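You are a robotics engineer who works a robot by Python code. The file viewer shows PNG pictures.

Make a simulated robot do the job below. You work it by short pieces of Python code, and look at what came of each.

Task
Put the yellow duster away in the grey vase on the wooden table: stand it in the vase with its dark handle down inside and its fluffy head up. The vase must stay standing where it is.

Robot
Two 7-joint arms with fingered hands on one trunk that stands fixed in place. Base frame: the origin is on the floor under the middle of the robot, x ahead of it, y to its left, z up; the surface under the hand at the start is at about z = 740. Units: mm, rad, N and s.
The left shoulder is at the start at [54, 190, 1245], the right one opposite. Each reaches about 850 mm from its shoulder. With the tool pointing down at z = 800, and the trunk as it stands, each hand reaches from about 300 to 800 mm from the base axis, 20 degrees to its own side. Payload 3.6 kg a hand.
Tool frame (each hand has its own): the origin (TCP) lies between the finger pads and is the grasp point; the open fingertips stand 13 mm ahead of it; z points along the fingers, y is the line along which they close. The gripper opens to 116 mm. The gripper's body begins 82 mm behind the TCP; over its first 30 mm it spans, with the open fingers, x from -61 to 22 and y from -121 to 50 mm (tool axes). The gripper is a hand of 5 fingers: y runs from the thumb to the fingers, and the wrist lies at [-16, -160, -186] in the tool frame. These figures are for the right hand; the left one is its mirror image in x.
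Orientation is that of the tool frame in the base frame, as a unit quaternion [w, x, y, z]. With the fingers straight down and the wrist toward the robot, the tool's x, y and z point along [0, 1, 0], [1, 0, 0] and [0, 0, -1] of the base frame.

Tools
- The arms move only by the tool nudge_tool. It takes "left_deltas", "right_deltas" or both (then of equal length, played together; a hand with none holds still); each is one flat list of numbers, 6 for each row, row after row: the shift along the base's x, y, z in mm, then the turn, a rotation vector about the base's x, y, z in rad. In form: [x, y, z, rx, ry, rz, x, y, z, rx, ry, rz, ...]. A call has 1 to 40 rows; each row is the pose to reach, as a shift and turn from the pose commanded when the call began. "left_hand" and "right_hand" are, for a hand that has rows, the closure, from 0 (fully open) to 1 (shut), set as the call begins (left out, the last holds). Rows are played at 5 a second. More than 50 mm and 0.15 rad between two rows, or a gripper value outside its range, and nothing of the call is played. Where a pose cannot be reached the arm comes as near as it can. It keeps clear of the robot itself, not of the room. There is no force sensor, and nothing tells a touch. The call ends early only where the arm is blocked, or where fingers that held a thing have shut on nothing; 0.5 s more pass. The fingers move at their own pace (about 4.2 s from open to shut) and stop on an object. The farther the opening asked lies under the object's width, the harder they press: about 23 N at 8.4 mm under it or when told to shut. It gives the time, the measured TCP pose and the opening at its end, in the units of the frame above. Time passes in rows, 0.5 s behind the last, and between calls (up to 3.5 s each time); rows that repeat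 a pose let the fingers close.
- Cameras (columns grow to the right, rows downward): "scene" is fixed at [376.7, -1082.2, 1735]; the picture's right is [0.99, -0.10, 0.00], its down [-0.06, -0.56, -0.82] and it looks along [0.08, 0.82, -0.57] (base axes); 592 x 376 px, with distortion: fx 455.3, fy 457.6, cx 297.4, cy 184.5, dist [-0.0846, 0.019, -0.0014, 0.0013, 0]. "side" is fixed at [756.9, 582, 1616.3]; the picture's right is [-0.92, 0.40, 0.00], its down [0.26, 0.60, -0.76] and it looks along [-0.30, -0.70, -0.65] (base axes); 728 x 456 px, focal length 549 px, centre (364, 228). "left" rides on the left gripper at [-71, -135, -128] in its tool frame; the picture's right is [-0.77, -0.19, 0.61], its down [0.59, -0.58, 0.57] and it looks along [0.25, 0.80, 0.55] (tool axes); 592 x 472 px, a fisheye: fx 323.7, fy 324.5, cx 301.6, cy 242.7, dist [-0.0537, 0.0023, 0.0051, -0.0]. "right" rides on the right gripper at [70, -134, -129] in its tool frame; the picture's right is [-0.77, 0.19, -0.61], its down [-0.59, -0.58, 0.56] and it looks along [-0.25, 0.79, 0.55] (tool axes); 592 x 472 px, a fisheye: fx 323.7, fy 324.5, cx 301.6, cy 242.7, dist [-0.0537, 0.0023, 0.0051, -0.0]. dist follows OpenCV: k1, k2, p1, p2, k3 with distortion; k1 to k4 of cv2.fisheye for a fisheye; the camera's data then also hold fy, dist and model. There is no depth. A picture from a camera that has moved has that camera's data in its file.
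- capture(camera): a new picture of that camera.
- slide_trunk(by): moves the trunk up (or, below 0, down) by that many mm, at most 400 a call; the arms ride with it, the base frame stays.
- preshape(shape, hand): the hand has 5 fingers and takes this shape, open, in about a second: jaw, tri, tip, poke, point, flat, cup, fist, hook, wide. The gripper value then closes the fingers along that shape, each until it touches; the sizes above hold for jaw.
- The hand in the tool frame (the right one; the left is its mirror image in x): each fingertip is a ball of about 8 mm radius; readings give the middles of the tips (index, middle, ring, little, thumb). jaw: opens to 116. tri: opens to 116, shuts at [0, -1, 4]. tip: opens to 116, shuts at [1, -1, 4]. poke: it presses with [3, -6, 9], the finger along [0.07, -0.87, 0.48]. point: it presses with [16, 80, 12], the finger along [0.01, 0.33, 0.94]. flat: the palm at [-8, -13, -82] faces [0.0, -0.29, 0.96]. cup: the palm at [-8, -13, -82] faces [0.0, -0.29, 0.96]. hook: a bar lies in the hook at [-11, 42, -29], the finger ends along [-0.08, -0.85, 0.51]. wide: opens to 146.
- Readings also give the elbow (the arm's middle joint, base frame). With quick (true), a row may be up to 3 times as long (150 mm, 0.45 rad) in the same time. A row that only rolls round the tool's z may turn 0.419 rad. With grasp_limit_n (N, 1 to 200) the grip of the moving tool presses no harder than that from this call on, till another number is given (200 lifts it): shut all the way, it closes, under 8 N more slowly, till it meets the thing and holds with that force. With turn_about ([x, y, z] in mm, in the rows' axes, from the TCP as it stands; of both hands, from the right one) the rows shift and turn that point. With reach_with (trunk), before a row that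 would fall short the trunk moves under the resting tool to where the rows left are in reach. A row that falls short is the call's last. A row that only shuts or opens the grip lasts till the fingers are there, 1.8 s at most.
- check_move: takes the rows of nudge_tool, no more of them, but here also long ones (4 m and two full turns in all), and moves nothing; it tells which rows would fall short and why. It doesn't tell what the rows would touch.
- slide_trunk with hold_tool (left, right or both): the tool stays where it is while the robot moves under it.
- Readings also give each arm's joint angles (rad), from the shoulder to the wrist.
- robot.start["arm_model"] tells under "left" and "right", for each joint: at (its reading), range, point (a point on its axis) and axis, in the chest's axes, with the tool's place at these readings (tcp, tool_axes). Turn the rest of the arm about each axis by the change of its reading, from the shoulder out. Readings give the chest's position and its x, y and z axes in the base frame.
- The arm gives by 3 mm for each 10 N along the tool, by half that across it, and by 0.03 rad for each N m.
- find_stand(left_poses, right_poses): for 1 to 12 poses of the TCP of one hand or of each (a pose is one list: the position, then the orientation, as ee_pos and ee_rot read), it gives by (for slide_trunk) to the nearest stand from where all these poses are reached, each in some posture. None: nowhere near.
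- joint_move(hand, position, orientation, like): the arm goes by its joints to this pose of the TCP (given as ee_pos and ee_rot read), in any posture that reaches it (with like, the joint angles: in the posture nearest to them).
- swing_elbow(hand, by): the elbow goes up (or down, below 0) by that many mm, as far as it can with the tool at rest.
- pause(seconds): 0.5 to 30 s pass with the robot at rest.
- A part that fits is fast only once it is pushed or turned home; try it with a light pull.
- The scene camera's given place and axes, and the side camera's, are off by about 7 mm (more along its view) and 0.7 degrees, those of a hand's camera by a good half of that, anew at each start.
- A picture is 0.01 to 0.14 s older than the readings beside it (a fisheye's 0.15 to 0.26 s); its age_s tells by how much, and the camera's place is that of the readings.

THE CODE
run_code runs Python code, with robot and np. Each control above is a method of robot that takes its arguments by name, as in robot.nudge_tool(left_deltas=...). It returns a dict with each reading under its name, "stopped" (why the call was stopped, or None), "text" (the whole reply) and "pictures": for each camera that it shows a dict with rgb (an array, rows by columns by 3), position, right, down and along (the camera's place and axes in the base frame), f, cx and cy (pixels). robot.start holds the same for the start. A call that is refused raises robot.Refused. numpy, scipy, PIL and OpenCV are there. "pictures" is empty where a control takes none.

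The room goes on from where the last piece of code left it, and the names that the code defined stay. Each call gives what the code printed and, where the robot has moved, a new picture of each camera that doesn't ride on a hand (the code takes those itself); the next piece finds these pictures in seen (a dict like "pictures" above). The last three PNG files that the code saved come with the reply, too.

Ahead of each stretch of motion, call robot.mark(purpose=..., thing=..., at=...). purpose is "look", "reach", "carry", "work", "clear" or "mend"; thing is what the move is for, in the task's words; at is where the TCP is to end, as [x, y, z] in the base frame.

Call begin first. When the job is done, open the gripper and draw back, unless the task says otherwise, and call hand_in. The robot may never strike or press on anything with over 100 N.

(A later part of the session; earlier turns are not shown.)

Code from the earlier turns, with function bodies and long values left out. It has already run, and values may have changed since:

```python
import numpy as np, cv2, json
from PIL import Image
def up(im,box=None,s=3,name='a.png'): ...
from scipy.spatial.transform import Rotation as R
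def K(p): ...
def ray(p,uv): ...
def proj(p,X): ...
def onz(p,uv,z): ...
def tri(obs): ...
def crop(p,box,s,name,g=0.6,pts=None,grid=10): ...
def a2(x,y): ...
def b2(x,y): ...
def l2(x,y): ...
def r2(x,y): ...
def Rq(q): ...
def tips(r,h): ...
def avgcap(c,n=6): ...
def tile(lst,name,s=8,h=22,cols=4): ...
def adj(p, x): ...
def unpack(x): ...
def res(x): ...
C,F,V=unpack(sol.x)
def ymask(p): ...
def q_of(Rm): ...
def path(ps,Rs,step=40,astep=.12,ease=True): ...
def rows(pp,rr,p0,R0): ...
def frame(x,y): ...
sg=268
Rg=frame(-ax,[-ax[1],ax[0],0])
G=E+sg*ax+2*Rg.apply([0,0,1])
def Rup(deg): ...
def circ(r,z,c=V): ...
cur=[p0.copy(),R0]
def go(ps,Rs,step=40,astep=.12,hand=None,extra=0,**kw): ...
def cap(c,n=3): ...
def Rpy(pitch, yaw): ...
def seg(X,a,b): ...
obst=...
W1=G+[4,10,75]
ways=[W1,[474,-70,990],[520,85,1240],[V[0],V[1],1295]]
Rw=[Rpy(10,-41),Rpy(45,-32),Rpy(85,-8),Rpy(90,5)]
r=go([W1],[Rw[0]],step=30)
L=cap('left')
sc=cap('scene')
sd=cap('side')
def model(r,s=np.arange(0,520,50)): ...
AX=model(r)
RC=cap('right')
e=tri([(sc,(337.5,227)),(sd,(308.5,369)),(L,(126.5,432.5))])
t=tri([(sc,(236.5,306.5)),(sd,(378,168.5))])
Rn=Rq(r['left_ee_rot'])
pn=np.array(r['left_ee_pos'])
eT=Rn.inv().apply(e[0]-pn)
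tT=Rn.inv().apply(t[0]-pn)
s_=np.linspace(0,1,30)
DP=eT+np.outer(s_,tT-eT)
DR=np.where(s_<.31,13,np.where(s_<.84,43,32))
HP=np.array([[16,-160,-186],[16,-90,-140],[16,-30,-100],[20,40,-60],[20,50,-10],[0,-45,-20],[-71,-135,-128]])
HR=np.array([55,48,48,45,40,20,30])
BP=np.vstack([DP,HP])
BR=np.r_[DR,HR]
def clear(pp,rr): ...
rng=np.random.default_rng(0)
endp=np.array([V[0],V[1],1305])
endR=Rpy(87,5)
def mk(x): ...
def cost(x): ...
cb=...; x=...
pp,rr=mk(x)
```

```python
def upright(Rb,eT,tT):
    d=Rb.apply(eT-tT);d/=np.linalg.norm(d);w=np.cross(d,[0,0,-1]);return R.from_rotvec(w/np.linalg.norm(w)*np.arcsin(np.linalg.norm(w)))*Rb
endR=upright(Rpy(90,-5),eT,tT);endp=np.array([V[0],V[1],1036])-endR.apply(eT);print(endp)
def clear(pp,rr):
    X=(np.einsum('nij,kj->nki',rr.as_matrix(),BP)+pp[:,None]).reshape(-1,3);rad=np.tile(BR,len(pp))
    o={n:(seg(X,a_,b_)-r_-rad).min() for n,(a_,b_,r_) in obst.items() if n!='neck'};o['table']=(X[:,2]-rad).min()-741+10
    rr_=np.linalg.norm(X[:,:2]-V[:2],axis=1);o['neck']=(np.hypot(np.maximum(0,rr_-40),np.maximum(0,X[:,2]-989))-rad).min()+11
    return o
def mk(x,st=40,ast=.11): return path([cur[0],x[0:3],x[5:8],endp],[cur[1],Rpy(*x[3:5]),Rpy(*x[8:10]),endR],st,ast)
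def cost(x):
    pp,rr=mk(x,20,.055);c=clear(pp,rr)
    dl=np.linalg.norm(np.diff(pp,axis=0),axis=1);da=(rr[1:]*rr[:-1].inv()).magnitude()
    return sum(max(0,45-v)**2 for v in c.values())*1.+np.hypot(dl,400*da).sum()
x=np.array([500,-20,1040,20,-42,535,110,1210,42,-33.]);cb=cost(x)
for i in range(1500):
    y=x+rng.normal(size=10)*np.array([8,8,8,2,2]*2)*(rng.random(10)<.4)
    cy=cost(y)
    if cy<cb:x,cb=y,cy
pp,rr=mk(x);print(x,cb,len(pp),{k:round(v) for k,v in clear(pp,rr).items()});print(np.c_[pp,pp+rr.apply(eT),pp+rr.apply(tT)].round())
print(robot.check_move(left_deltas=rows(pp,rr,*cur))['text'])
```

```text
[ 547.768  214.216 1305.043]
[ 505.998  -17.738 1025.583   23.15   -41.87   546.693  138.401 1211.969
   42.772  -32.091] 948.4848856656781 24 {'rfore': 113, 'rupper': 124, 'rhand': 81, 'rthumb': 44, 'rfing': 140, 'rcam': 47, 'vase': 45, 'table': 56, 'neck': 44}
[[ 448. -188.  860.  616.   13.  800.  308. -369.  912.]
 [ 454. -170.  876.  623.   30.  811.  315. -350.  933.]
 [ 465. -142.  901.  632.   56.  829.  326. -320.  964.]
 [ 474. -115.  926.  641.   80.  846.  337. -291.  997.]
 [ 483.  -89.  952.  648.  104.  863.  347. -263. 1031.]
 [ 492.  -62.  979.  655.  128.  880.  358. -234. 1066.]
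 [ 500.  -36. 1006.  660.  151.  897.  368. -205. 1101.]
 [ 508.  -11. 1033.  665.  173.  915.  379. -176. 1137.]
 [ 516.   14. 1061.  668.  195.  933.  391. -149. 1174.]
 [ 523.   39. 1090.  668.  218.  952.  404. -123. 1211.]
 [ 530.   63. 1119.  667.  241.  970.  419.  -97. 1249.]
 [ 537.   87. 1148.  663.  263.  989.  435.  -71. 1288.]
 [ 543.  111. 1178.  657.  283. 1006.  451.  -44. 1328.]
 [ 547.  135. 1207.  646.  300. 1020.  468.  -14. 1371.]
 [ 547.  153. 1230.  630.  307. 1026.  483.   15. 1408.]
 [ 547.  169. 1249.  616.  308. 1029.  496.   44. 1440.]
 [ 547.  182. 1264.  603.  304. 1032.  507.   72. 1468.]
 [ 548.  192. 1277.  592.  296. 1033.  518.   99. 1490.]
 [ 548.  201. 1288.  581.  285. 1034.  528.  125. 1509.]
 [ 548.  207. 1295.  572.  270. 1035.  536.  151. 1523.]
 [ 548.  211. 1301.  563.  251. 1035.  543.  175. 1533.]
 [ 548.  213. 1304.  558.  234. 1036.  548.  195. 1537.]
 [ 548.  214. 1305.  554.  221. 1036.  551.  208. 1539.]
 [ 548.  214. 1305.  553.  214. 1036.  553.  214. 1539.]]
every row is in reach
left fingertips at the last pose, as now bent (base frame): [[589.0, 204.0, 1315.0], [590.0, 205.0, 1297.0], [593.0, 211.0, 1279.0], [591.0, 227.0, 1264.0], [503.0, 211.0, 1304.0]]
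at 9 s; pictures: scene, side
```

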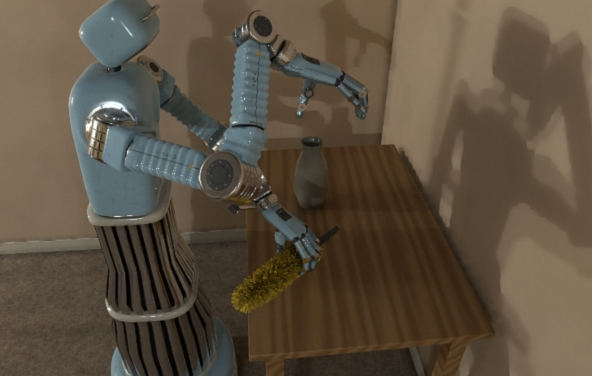

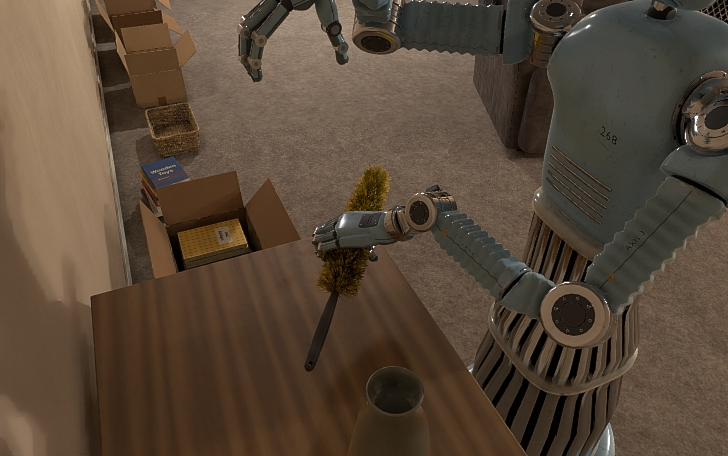

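```python
robot.mark(purpose='carry',thing='yellow duster',at=[float(v) for v in endp])
r=go([x[0:3],x[5:8],endp],[Rpy(*x[3:5]),Rpy(*x[8:10]),endR],step=36,astep=.10)
L=cap('left');sc=cap('scene');sd=cap('side');RC=cap('right')
def model(r,n=11): return np.array(r['left_ee_pos'])+Rq(r['left_ee_rot']).apply(eT+np.outer(np.linspace(0,1,n),tT-eT))
AX=np.vstack([model(r),circ(V[3],V[2])[::3]])
crop(L,(0,0,592,472),2,'a.png',pts=proj(L,AX),grid=50)
crop(sc,(260,0,380,220),5,'b.png',pts=proj(sc,AX))
crop(sd,(330,0,520,456),2.5,'c.png',pts=proj(sd,AX),grid=20)
```

```text
26 rows; aim [ 547.8  214.2 1305. ] [ 0.477  0.542  0.478 -0.501] stopped None
clock: 14.4
left_ee_pos: [545.4, 212.1, 1305.7]
left_ee_rot: [0.477, 0.541, 0.478, -0.501]
left_grip_width: 73.8
left_shape: jaw
left_fingertips: [[-8.1, 41.2, 4.6], [10.0, 41.6, 4.6], [28.3, 43.7, -1.0], [44.0, 40.5, -16.2], [-0.6, -45.6, 5.7]]
left_joint angles: [0.475, 1.225, 0.045, 1.778, 2.162, -0.665, 0.817]
left_elbow: [156.4, 476.9, 1157.5]
right_ee_pos: [537.9, -166.0, 1281.9]
right_ee_rot: [0.0, 0.706, 0.708, -0.001]
right_grip_width: 115.6
right_shape: jaw
right_fingertips: [[8.7, 66.2, 4.3], [-10.3, 66.8, 4.8], [-27.8, 65.8, -0.2], [-44.0, 66.6, -19.9], [0.9, -66.7, 3.4]]
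right_joint angles: [1.314, 0.901, -0.265, 1.95, 0.953, -1.998, 0.813]
right_elbow: [318.1, -361.7, 1248.4]
left joints allow a turn about the tool's z of: [1.571, -1.571]
trunk travel left (down, up): [-432.0, 330.0]
chest position: [17.5, 0.4, 1239.0]
chest axes: [[0.9982, 0.0, -0.0606], [0.0, 1.0, -0.0001], [0.0606, 0.0001, 0.9982]]
at 14 s; pictures: scene, side, a.png, b.png, c.png
```

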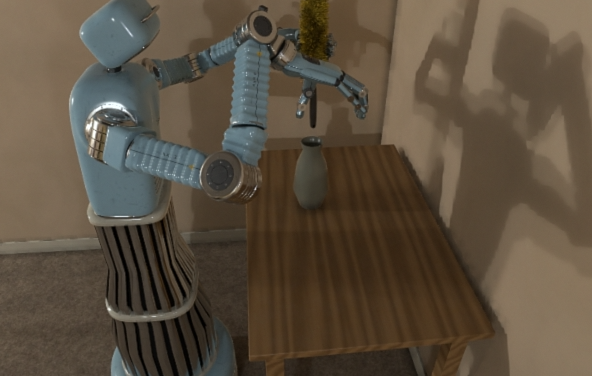

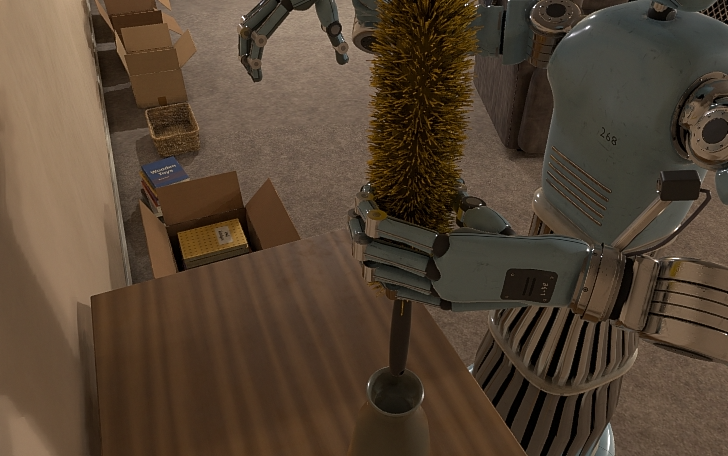

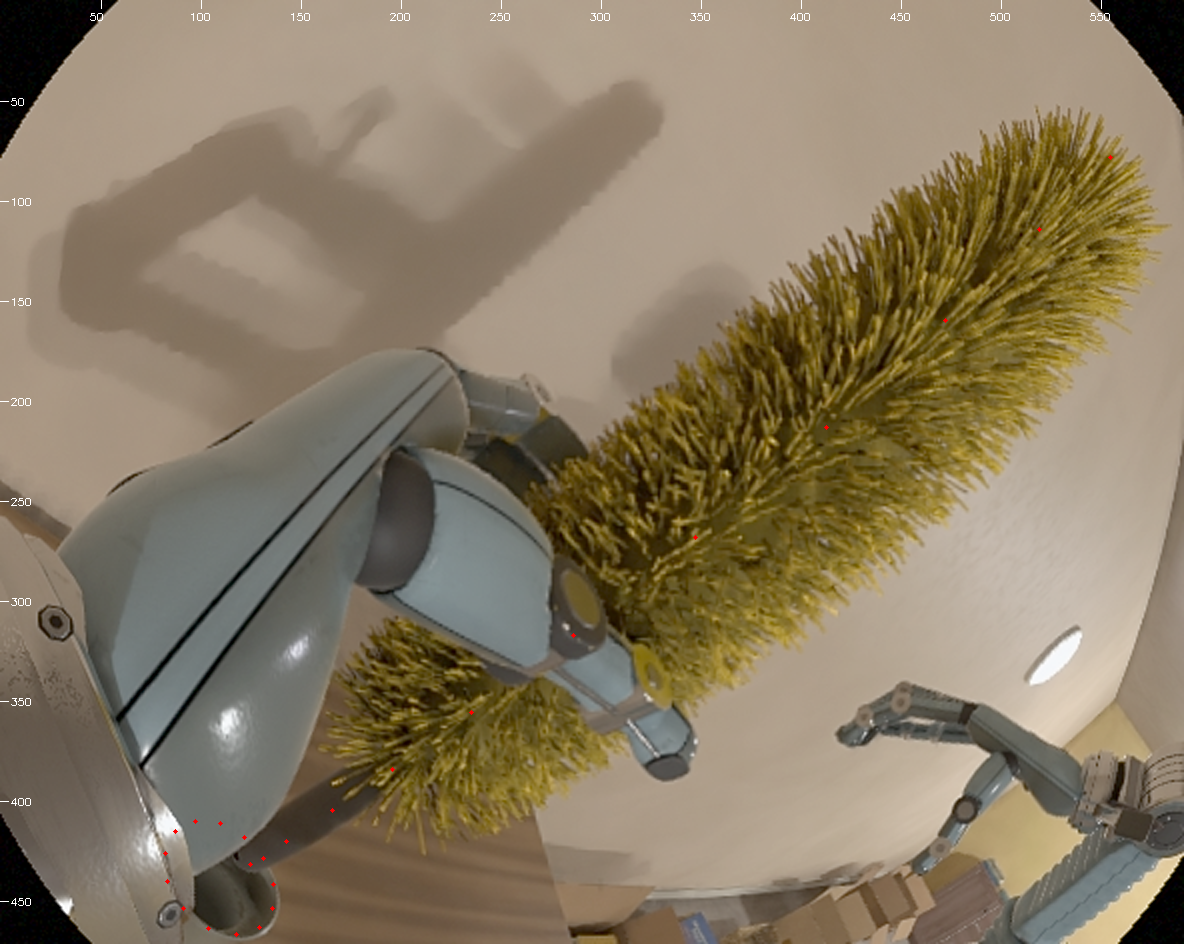

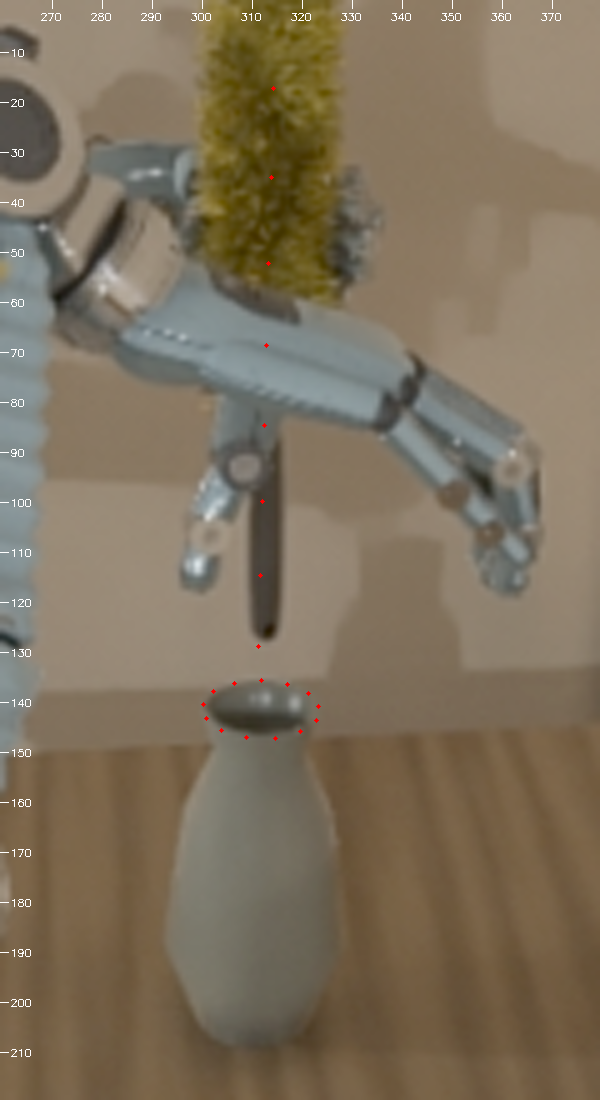

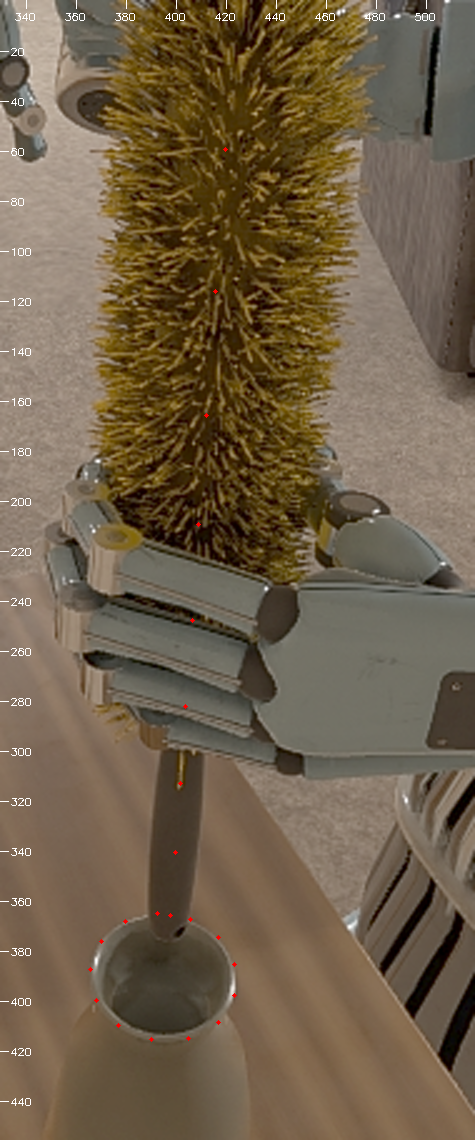

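```python
e=tri([(sc,(312.6,126.2)),(sd,(397.6,370.5)),(L,(124.5,429.5))]);print(e,model(r)[0],V)
print(tri([(sc,(312.6,126.2)),(sd,(397.6,370.5))]),tri([(sc,(311.3,141)),(sd,(395,390.3))]))
# axis from the planes of its centre line in each camera
def plane(p,a_,b_):
    o,d1=ray(p,a_);_,d2=ray(p,b_);n=np.cross(d1,d2);n/=np.linalg.norm(n);return n,n@o
pl=[plane(sc,(312.6,122),(313.8,15)),plane(sd,(398,365),(423,60)),plane(L,(128,427),(548,80))]
for z in [1036,1190,1305,1500]:
    A=np.array([n[:2] for n,_ in pl]);b=np.array([c-n[2]*z for n,c in pl]);s=np.linalg.lstsq(A,b,rcond=None)[0];print(z,s,A@s-b)
print(A)
tile([(sc,(312,125)),(sd,(397,370)),(L,(125,435))],'a.png',cols=3)
crop(L,(90,290,330,472),5,'b.png',pts=proj(L,np.vstack([circ(38,1036+157,[552,217])])))
crop(RC,(0,0,592,472),2,'c.png',pts=proj(RC,AX),grid=50)
```

```text
(array([ 553.3,  217.6, 1040.9]), [2.2, 3.2, 3.9]) [ 549.789  212.1   1036.647] [552.688 214.243 988.878  38.462]
(array([ 555. ,  221.1, 1040.9]), [0.2, 0.2]) (array([552.3, 215.7, 989.1]), [0.9, 0.9])
1036 [552.464 214.173] [-1.766 -1.42  -0.709]
1190 [551.416 215.078] [-0.889 -0.715 -0.357]
1305 [550.633 215.755] [-0.235 -0.189 -0.094]
1500 [549.305 216.901] [0.875 0.704 0.351]
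[[ 0.992 -0.129]
 [-0.866  0.499]
 [-0.734 -0.679]]
at 14 s; pictures: a.png, b.png, c.png
```

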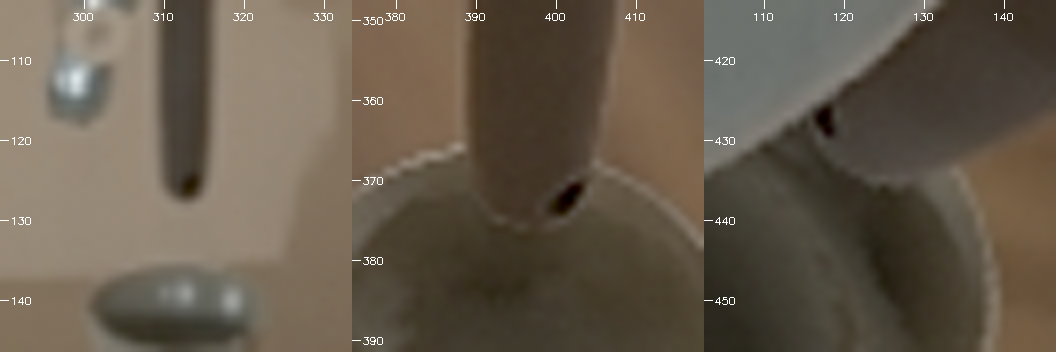

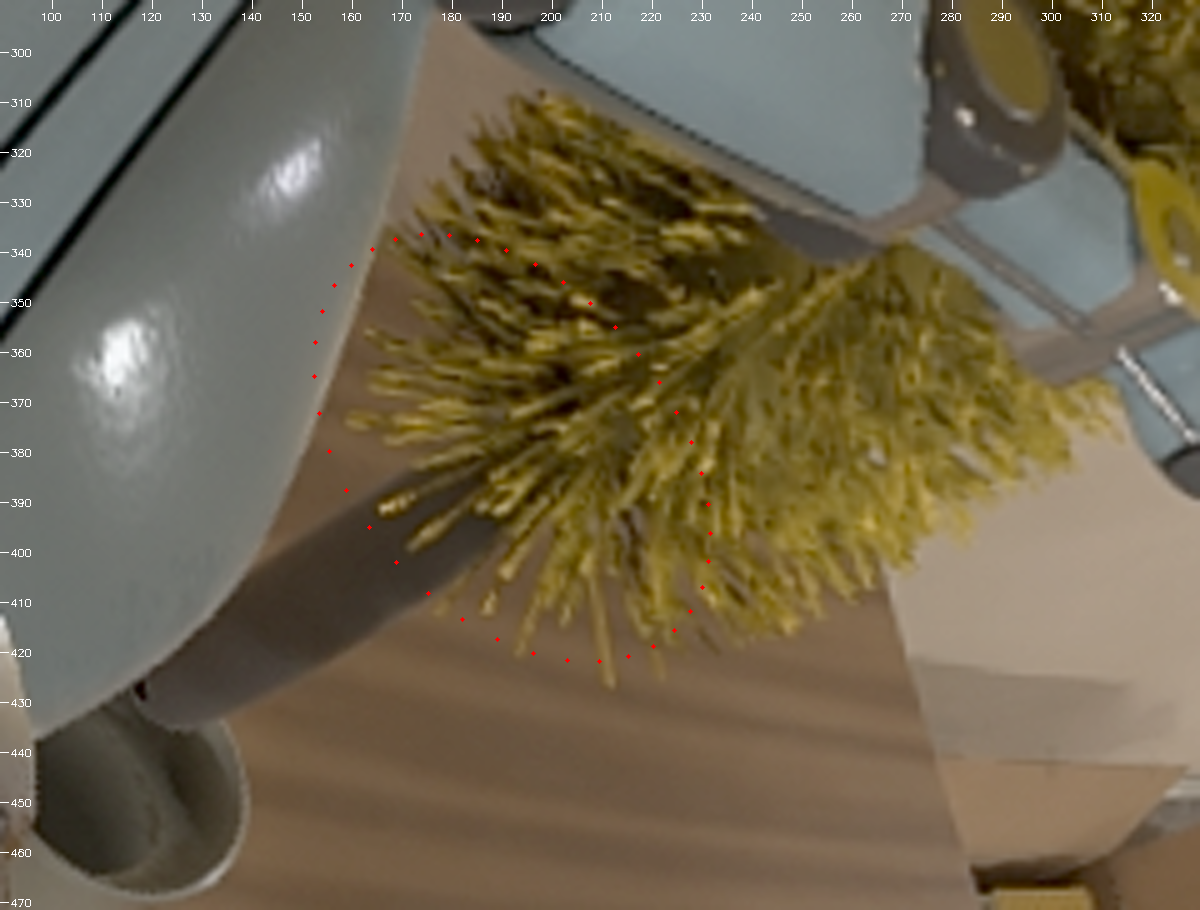

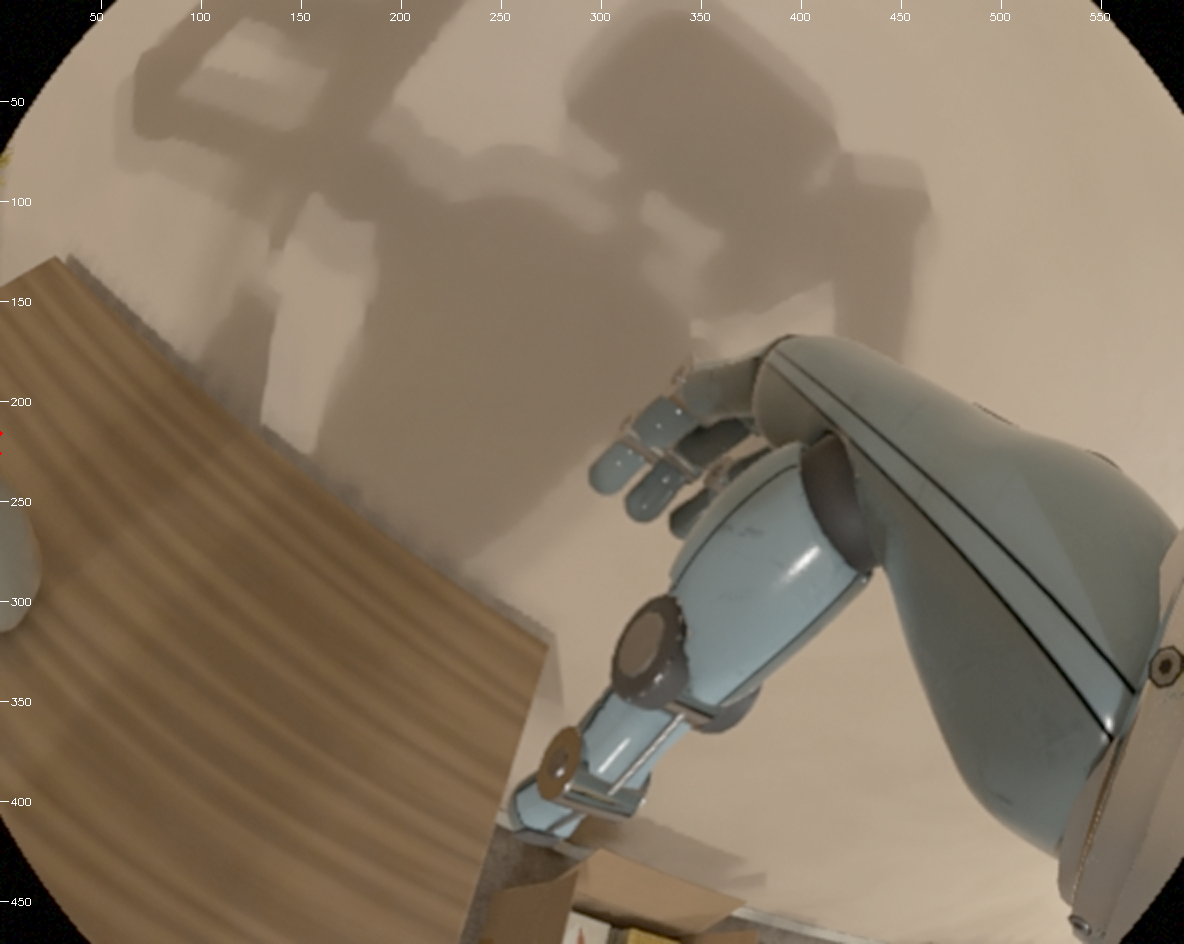

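```python
L0=L;sc0=sc;sd0=sd
def slip(La,Lb):
    A=cv2.cvtColor(La['rgb'],cv2.COLOR_RGB2GRAY);B=cv2.cvtColor(Lb['rgb'],cv2.COLOR_RGB2GRAY);out=[]
    for u,v in [(240,365),(350,270),(420,210),(480,150),(530,105),(335,345)]:
        h=18;m=cv2.matchTemplate(B[v-h-15:v+h+15,u-h-15:u+h+15],A[v-h:v+h,u-h:u+h],cv2.TM_CCOEFF_NORMED)
        m2=cv2.resize(m,None,fx=10,fy=10,interpolation=cv2.INTER_CUBIC);_,c,_,l=cv2.minMaxLoc(m2)
        out.append((round((l[0]+.5)/10-15.5,1),round((l[1]+.5)/10-15.5,1),round(c,2)))
    return out
def look(r):
    global L,sc,sd
    L=cap('left');sc=cap('scene');sd=cap('side')
    AX=circ(V[3],V[2])[::3]
    crop(L,(0,0,592,472),2,'a.png',pts=proj(L,AX),grid=50)
    Image.fromarray(np.hstack([crop(sc,(260,0,380,220),4,None,pts=proj(sc,AX)),crop(sd,(320,236,480,456),4,None,pts=proj(sd,AX))])).save('b.png')
    print(slip(L0,L))
robot.mark(purpose='carry',thing='yellow duster',at=[546.5,212.5,1100.])
r=go([[546.5,212.5,1104]],[endR],step=26)
look(r)
```

```text
11 rows; aim [ 546.5  212.5 1104. ] [ 0.477  0.542  0.478 -0.501] stopped None
clock: 16.9
left_ee_pos: [546.7, 210.3, 1105.1]
left_ee_rot: [0.478, 0.541, 0.476, -0.502]
left_grip_width: 73.7
left_shape: jaw
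left_fingertips: [[-9.3, 40.5, 5.3], [10.0, 41.6, 4.6], [28.3, 43.7, -1.0], [44.0, 40.5, -16.2], [1.2, -46.1, 6.0]]
left_joint angles: [0.227, 0.84, 0.037, 1.663, 2.152, -0.744, 0.307]
left_elbow: [119.6, 422.2, 1038.4]
right_ee_pos: [537.9, -166.1, 1281.9]
right_ee_rot: [0.0, 0.706, 0.708, -0.001]
right_grip_width: 115.6
right_shape: jaw
right_fingertips: [[8.7, 66.2, 4.3], [-10.3, 66.8, 4.8], [-27.8, 65.8, -0.2], [-44.0, 66.6, -19.9], [0.9, -66.7, 3.4]]
right_joint angles: [1.312, 0.901, -0.267, 1.951, 0.951, -1.997, 0.813]
right_elbow: [318.1, -361.7, 1248.4]
left joints allow a turn about the tool's z of: [1.222, -1.92]
trunk travel left (down, up): [-432.0, 330.0]
chest position: [18.9, -0.3, 1239.4]
chest axes: [[0.9982, 0.0, -0.0602], [0.0, 1.0, -0.0001], [0.0602, 0.0001, 0.9982]]
[(-1.2, 0.2, 0.55), (-0.4, 1.6, 0.64), (0.6, 2.6, 0.72), (1.9, 2.6, 0.88), (2.8, 2.9, 0.8), (0.4, 4.8, 0.69)]
at 17 s; pictures: scene, side, a.png, b.png
```

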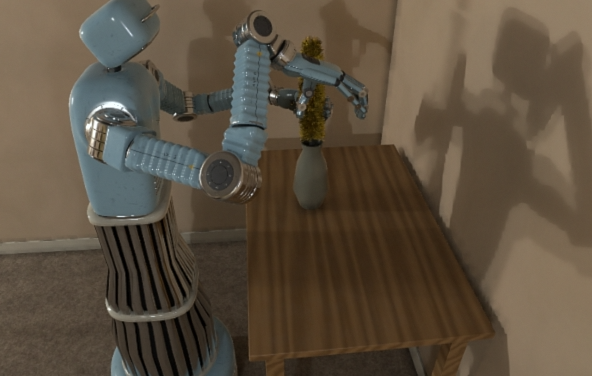

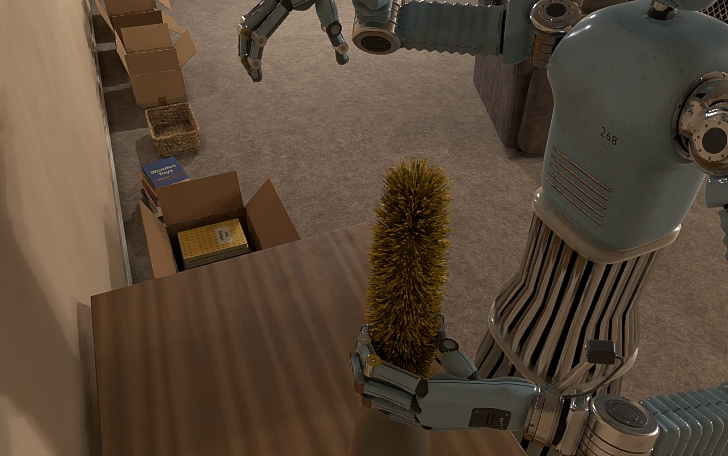

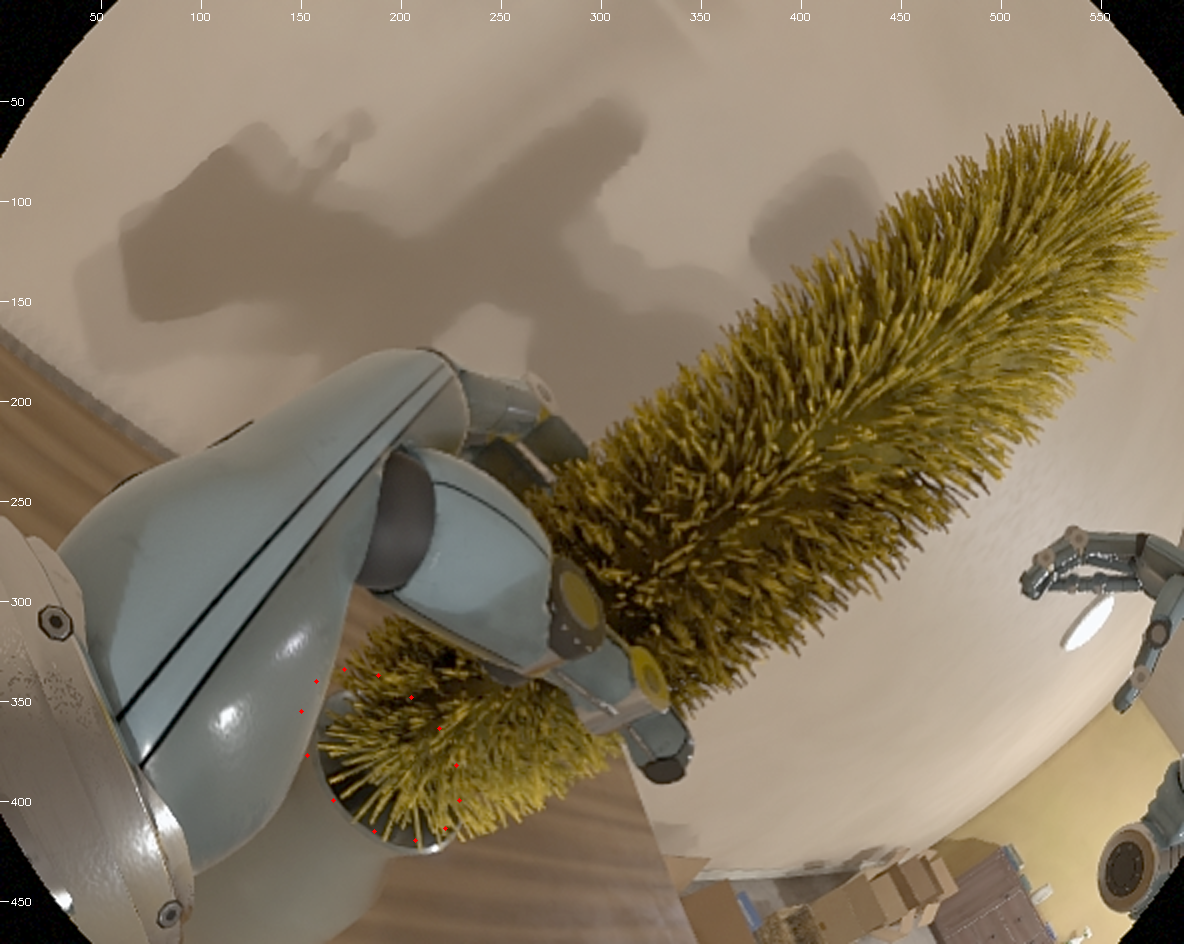

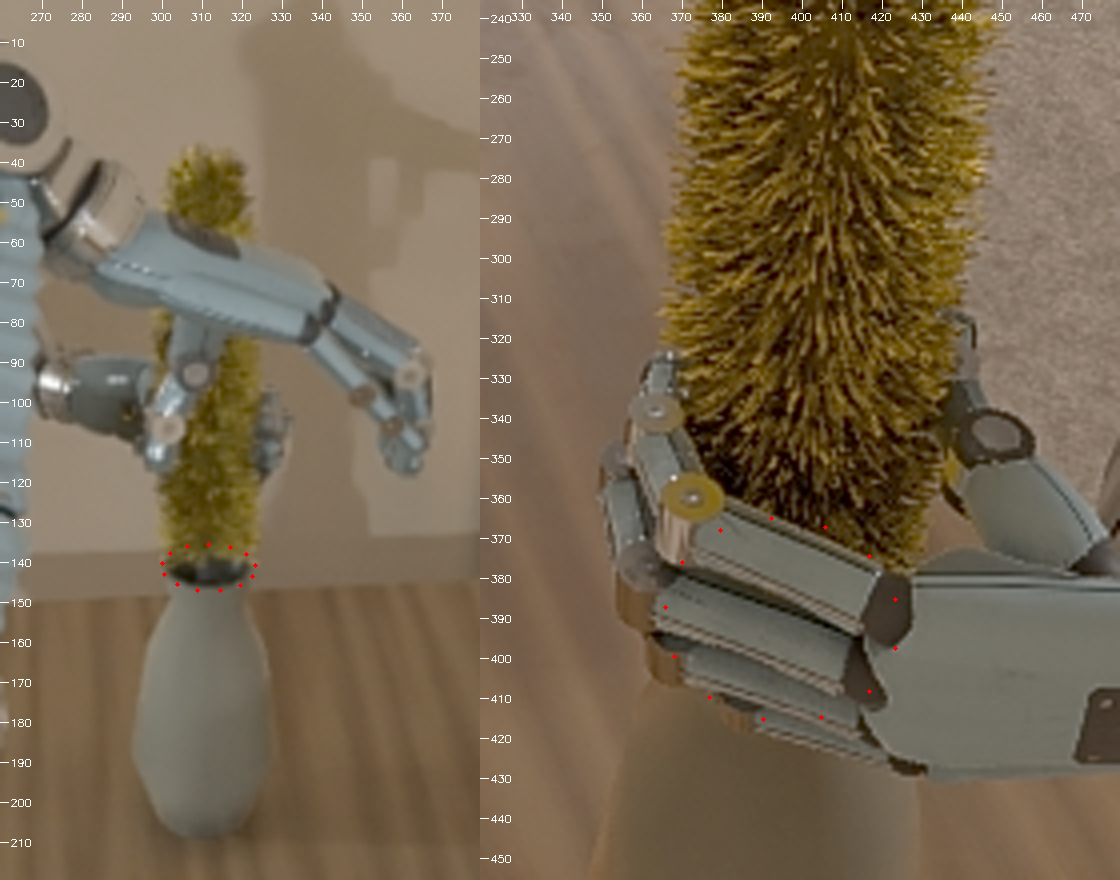

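```python
Image.fromarray(np.hstack([crop(C['scene'],(285,115,340,215),9,None),crop(sc,(285,115,340,215),9,None)])).save('a.png')
crop(L,(120,290,320,472),5,'b.png',pts=proj(L,circ(V[3],V[2])))
Image.fromarray(np.vstack([crop(C['side'],(335,406,445,456),8,None),crop(sd,(335,406,445,456),8,None)])).save('c.png')
for uv in [(173,345),(160,370),(166,396),(184,417),(207,427),(222,424)]: print(onz(L,uv,V[2]))
```

```text
[576.033 231.125 988.878]
[547.497 244.081 988.878]
[526.714 239.941 988.878]
[513.124 225.989 988.878]
[508.777 206.268 988.878]
[514.032 190.939 988.878]
at 17 s; pictures: a.png, b.png, c.png
```

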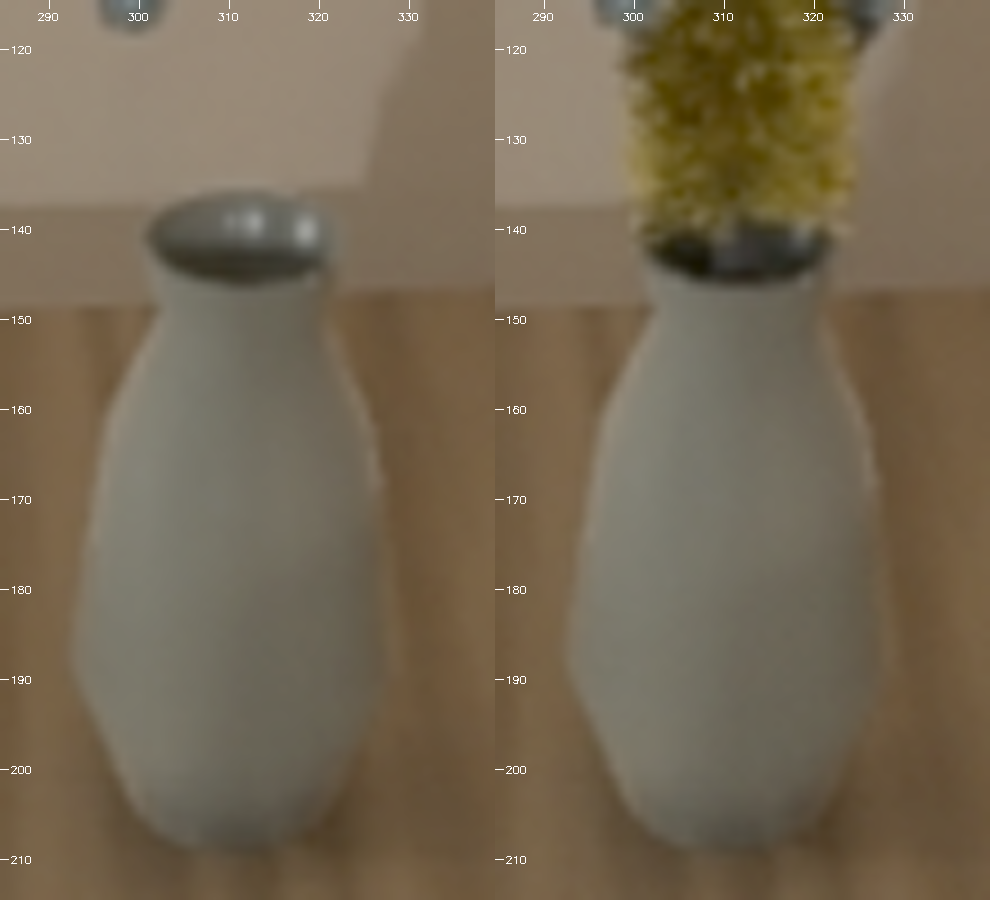

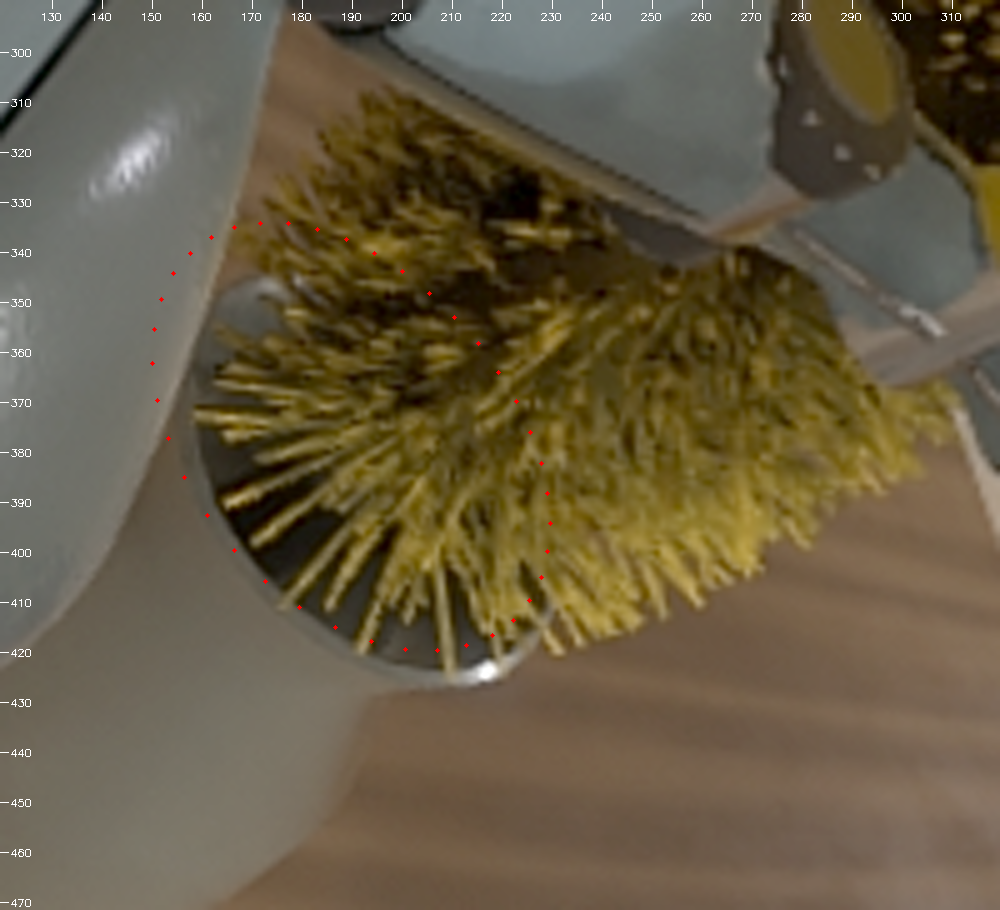

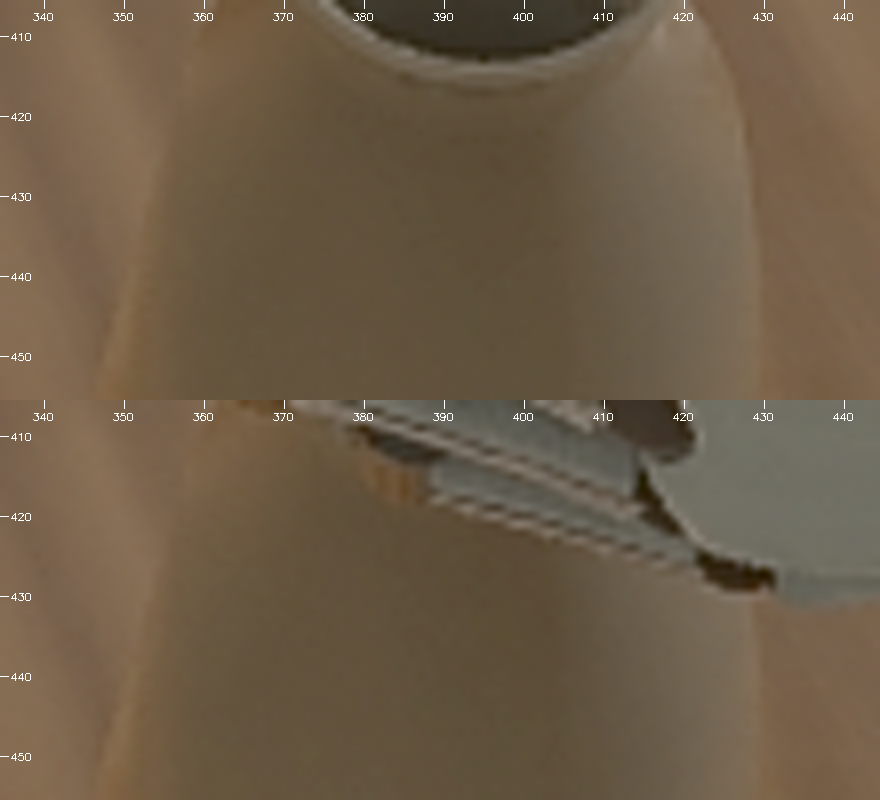

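```python
L0=L
robot.mark(purpose='carry',thing='yellow duster',at=[544.5,211.5,1092.])
r=go([[544.5,211.5,1092]],[endR],step=8,grasp_limit_n=8)
look(r)
```

```text
4 rows; aim [ 544.5  211.5 1092. ] [ 0.477  0.542  0.478 -0.501] stopped None
clock: 18.2
left_ee_pos: [545.0, 210.1, 1091.5]
left_ee_rot: [0.477, 0.542, 0.477, -0.502]
left_grip_width: 73.8
left_shape: jaw
left_fingertips: [[-9.0, 42.0, 5.7], [10.2, 43.4, 5.0], [27.2, 43.9, -0.8], [44.0, 40.5, -16.2], [-0.1, -47.3, 4.8]]
left_joint angles: [0.215, 0.817, 0.037, 1.648, 2.15, -0.756, 0.276]
left_elbow: [115.4, 418.0, 1033.9]
right_ee_pos: [537.9, -166.1, 1281.9]
right_ee_rot: [0.0, 0.706, 0.708, -0.001]
right_grip_width: 115.6
right_shape: jaw
right_fingertips: [[8.7, 66.2, 4.3], [-10.3, 66.8, 4.8], [-27.8, 65.8, -0.2], [-44.0, 66.6, -19.9], [0.9, -66.7, 3.4]]
right_joint angles: [1.312, 0.901, -0.267, 1.951, 0.951, -1.997, 0.813]
right_elbow: [318.1, -361.7, 1248.4]
left joints allow a turn about the tool's z of: [1.047, -2.094]
trunk travel left (down, up): [-432.0, 330.0]
chest position: [18.9, -0.4, 1239.4]
chest axes: [[0.9982, 0.0, -0.0602], [0.0, 1.0, -0.0001], [0.0602, 0.0001, 0.9982]]
[(0.6, -0.2, 0.54), (1.2, -1.6, 0.59), (0.4, -1.8, 0.64), (-0.4, -1.4, 0.88), (-1.7, -0.7, 0.8), (1.1, -0.8, 0.91)]
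at 18 s; pictures: scene, side, a.png, b.png
```

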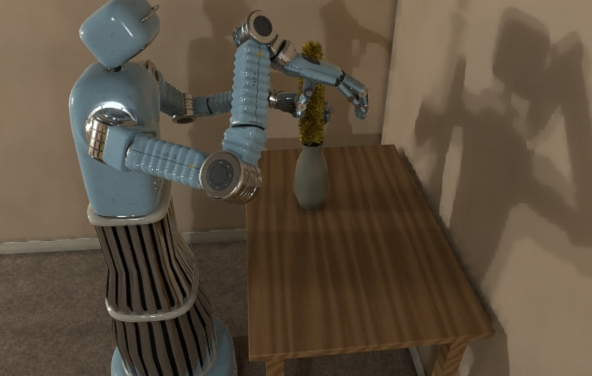

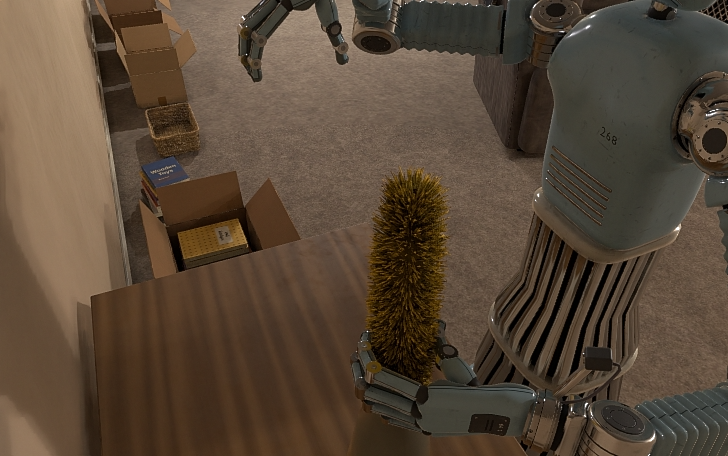

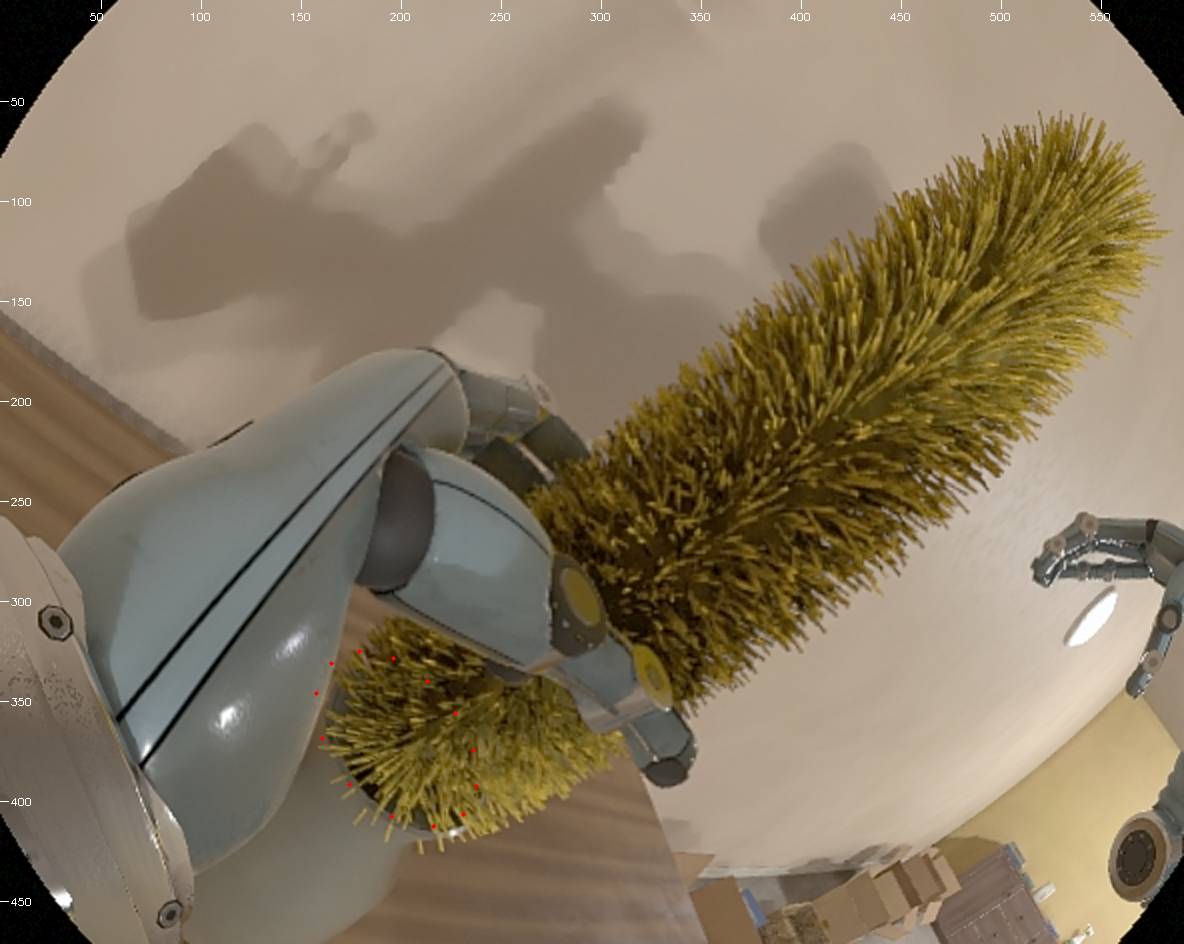

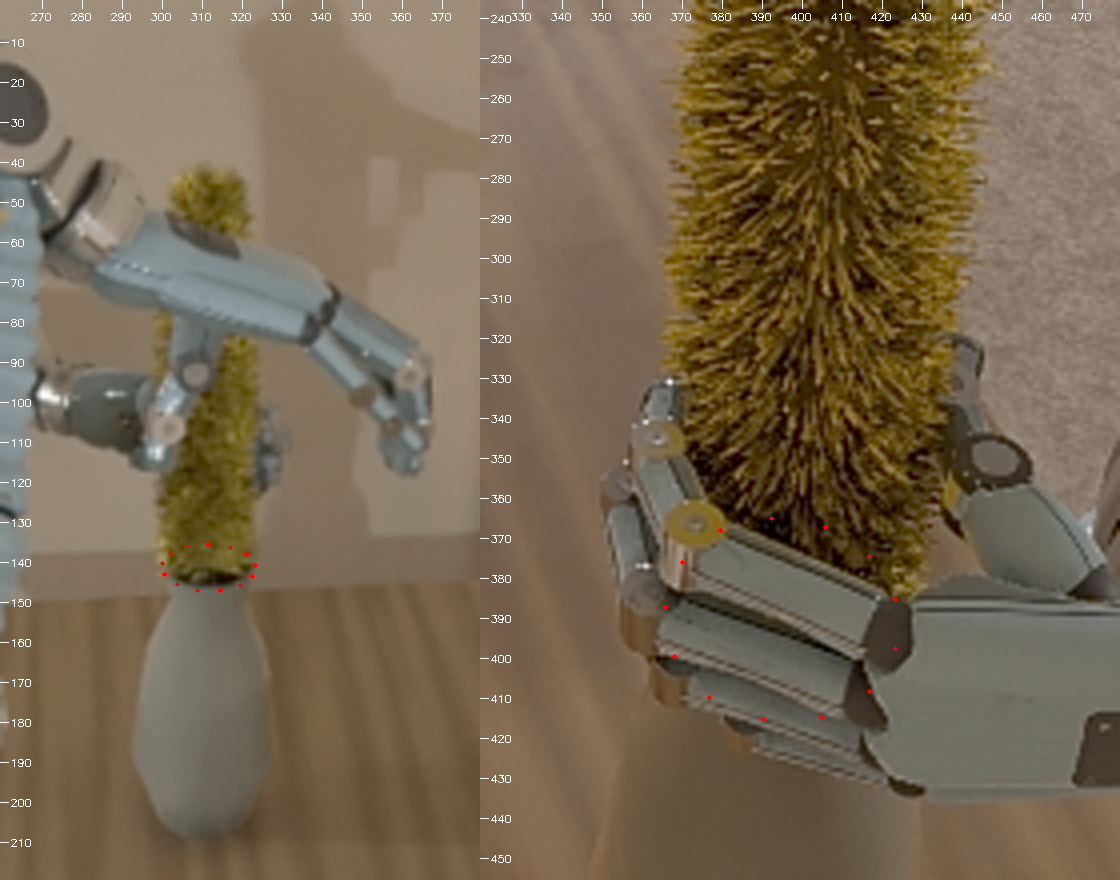

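```python
L0=L
robot.mark(purpose='carry',thing='yellow duster',at=[544.5,211.5,1081.])
r=go([[544.5,211.5,1081]],[endR],step=8)
look(r)
```

```text
4 rows; aim [ 544.5  211.5 1081. ] [ 0.477  0.542  0.478 -0.501] stopped None
clock: 19.1
left_ee_pos: [545.2, 210.7, 1082.2]
left_ee_rot: [0.477, 0.542, 0.477, -0.501]
left_grip_width: 73.8
left_shape: jaw
left_fingertips: [[-9.0, 42.0, 5.7], [10.2, 43.4, 5.0], [27.2, 43.9, -0.8], [44.0, 40.5, -16.2], [-0.1, -47.3, 4.8]]
left_joint angles: [0.211, 0.794, 0.037, 1.627, 2.152, -0.768, 0.244]
left_elbow: [114.9, 412.2, 1029.0]
right_ee_pos: [538.0, -166.1, 1281.9]
right_ee_rot: [0.0, 0.706, 0.708, -0.001]
right_grip_width: 115.6
right_shape: jaw
right_fingertips: [[8.7, 66.2, 4.3], [-10.3, 66.8, 4.8], [-27.8, 65.8, -0.2], [-44.0, 66.6, -19.9], [0.9, -66.7, 3.4]]
right_joint angles: [1.312, 0.901, -0.267, 1.951, 0.951, -1.997, 0.813]
right_elbow: [318.1, -361.7, 1248.4]
left joints allow a turn about the tool's z of: [1.047, -2.094]
trunk travel left (down, up): [-432.0, 330.0]
chest position: [18.9, -0.3, 1239.4]
chest axes: [[0.9982, 0.0, -0.0602], [0.0, 1.0, -0.0002], [0.0602, 0.0001, 0.9982]]
[(-0.1, -0.1, 0.7), (0.4, -0.2, 0.58), (0.4, 0.2, 0.69), (0.6, 0.6, 0.88), (0.6, 0.9, 0.76), (-0.2, -0.2, 0.95)]
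at 19 s; pictures: scene, side, a.png, b.png
```

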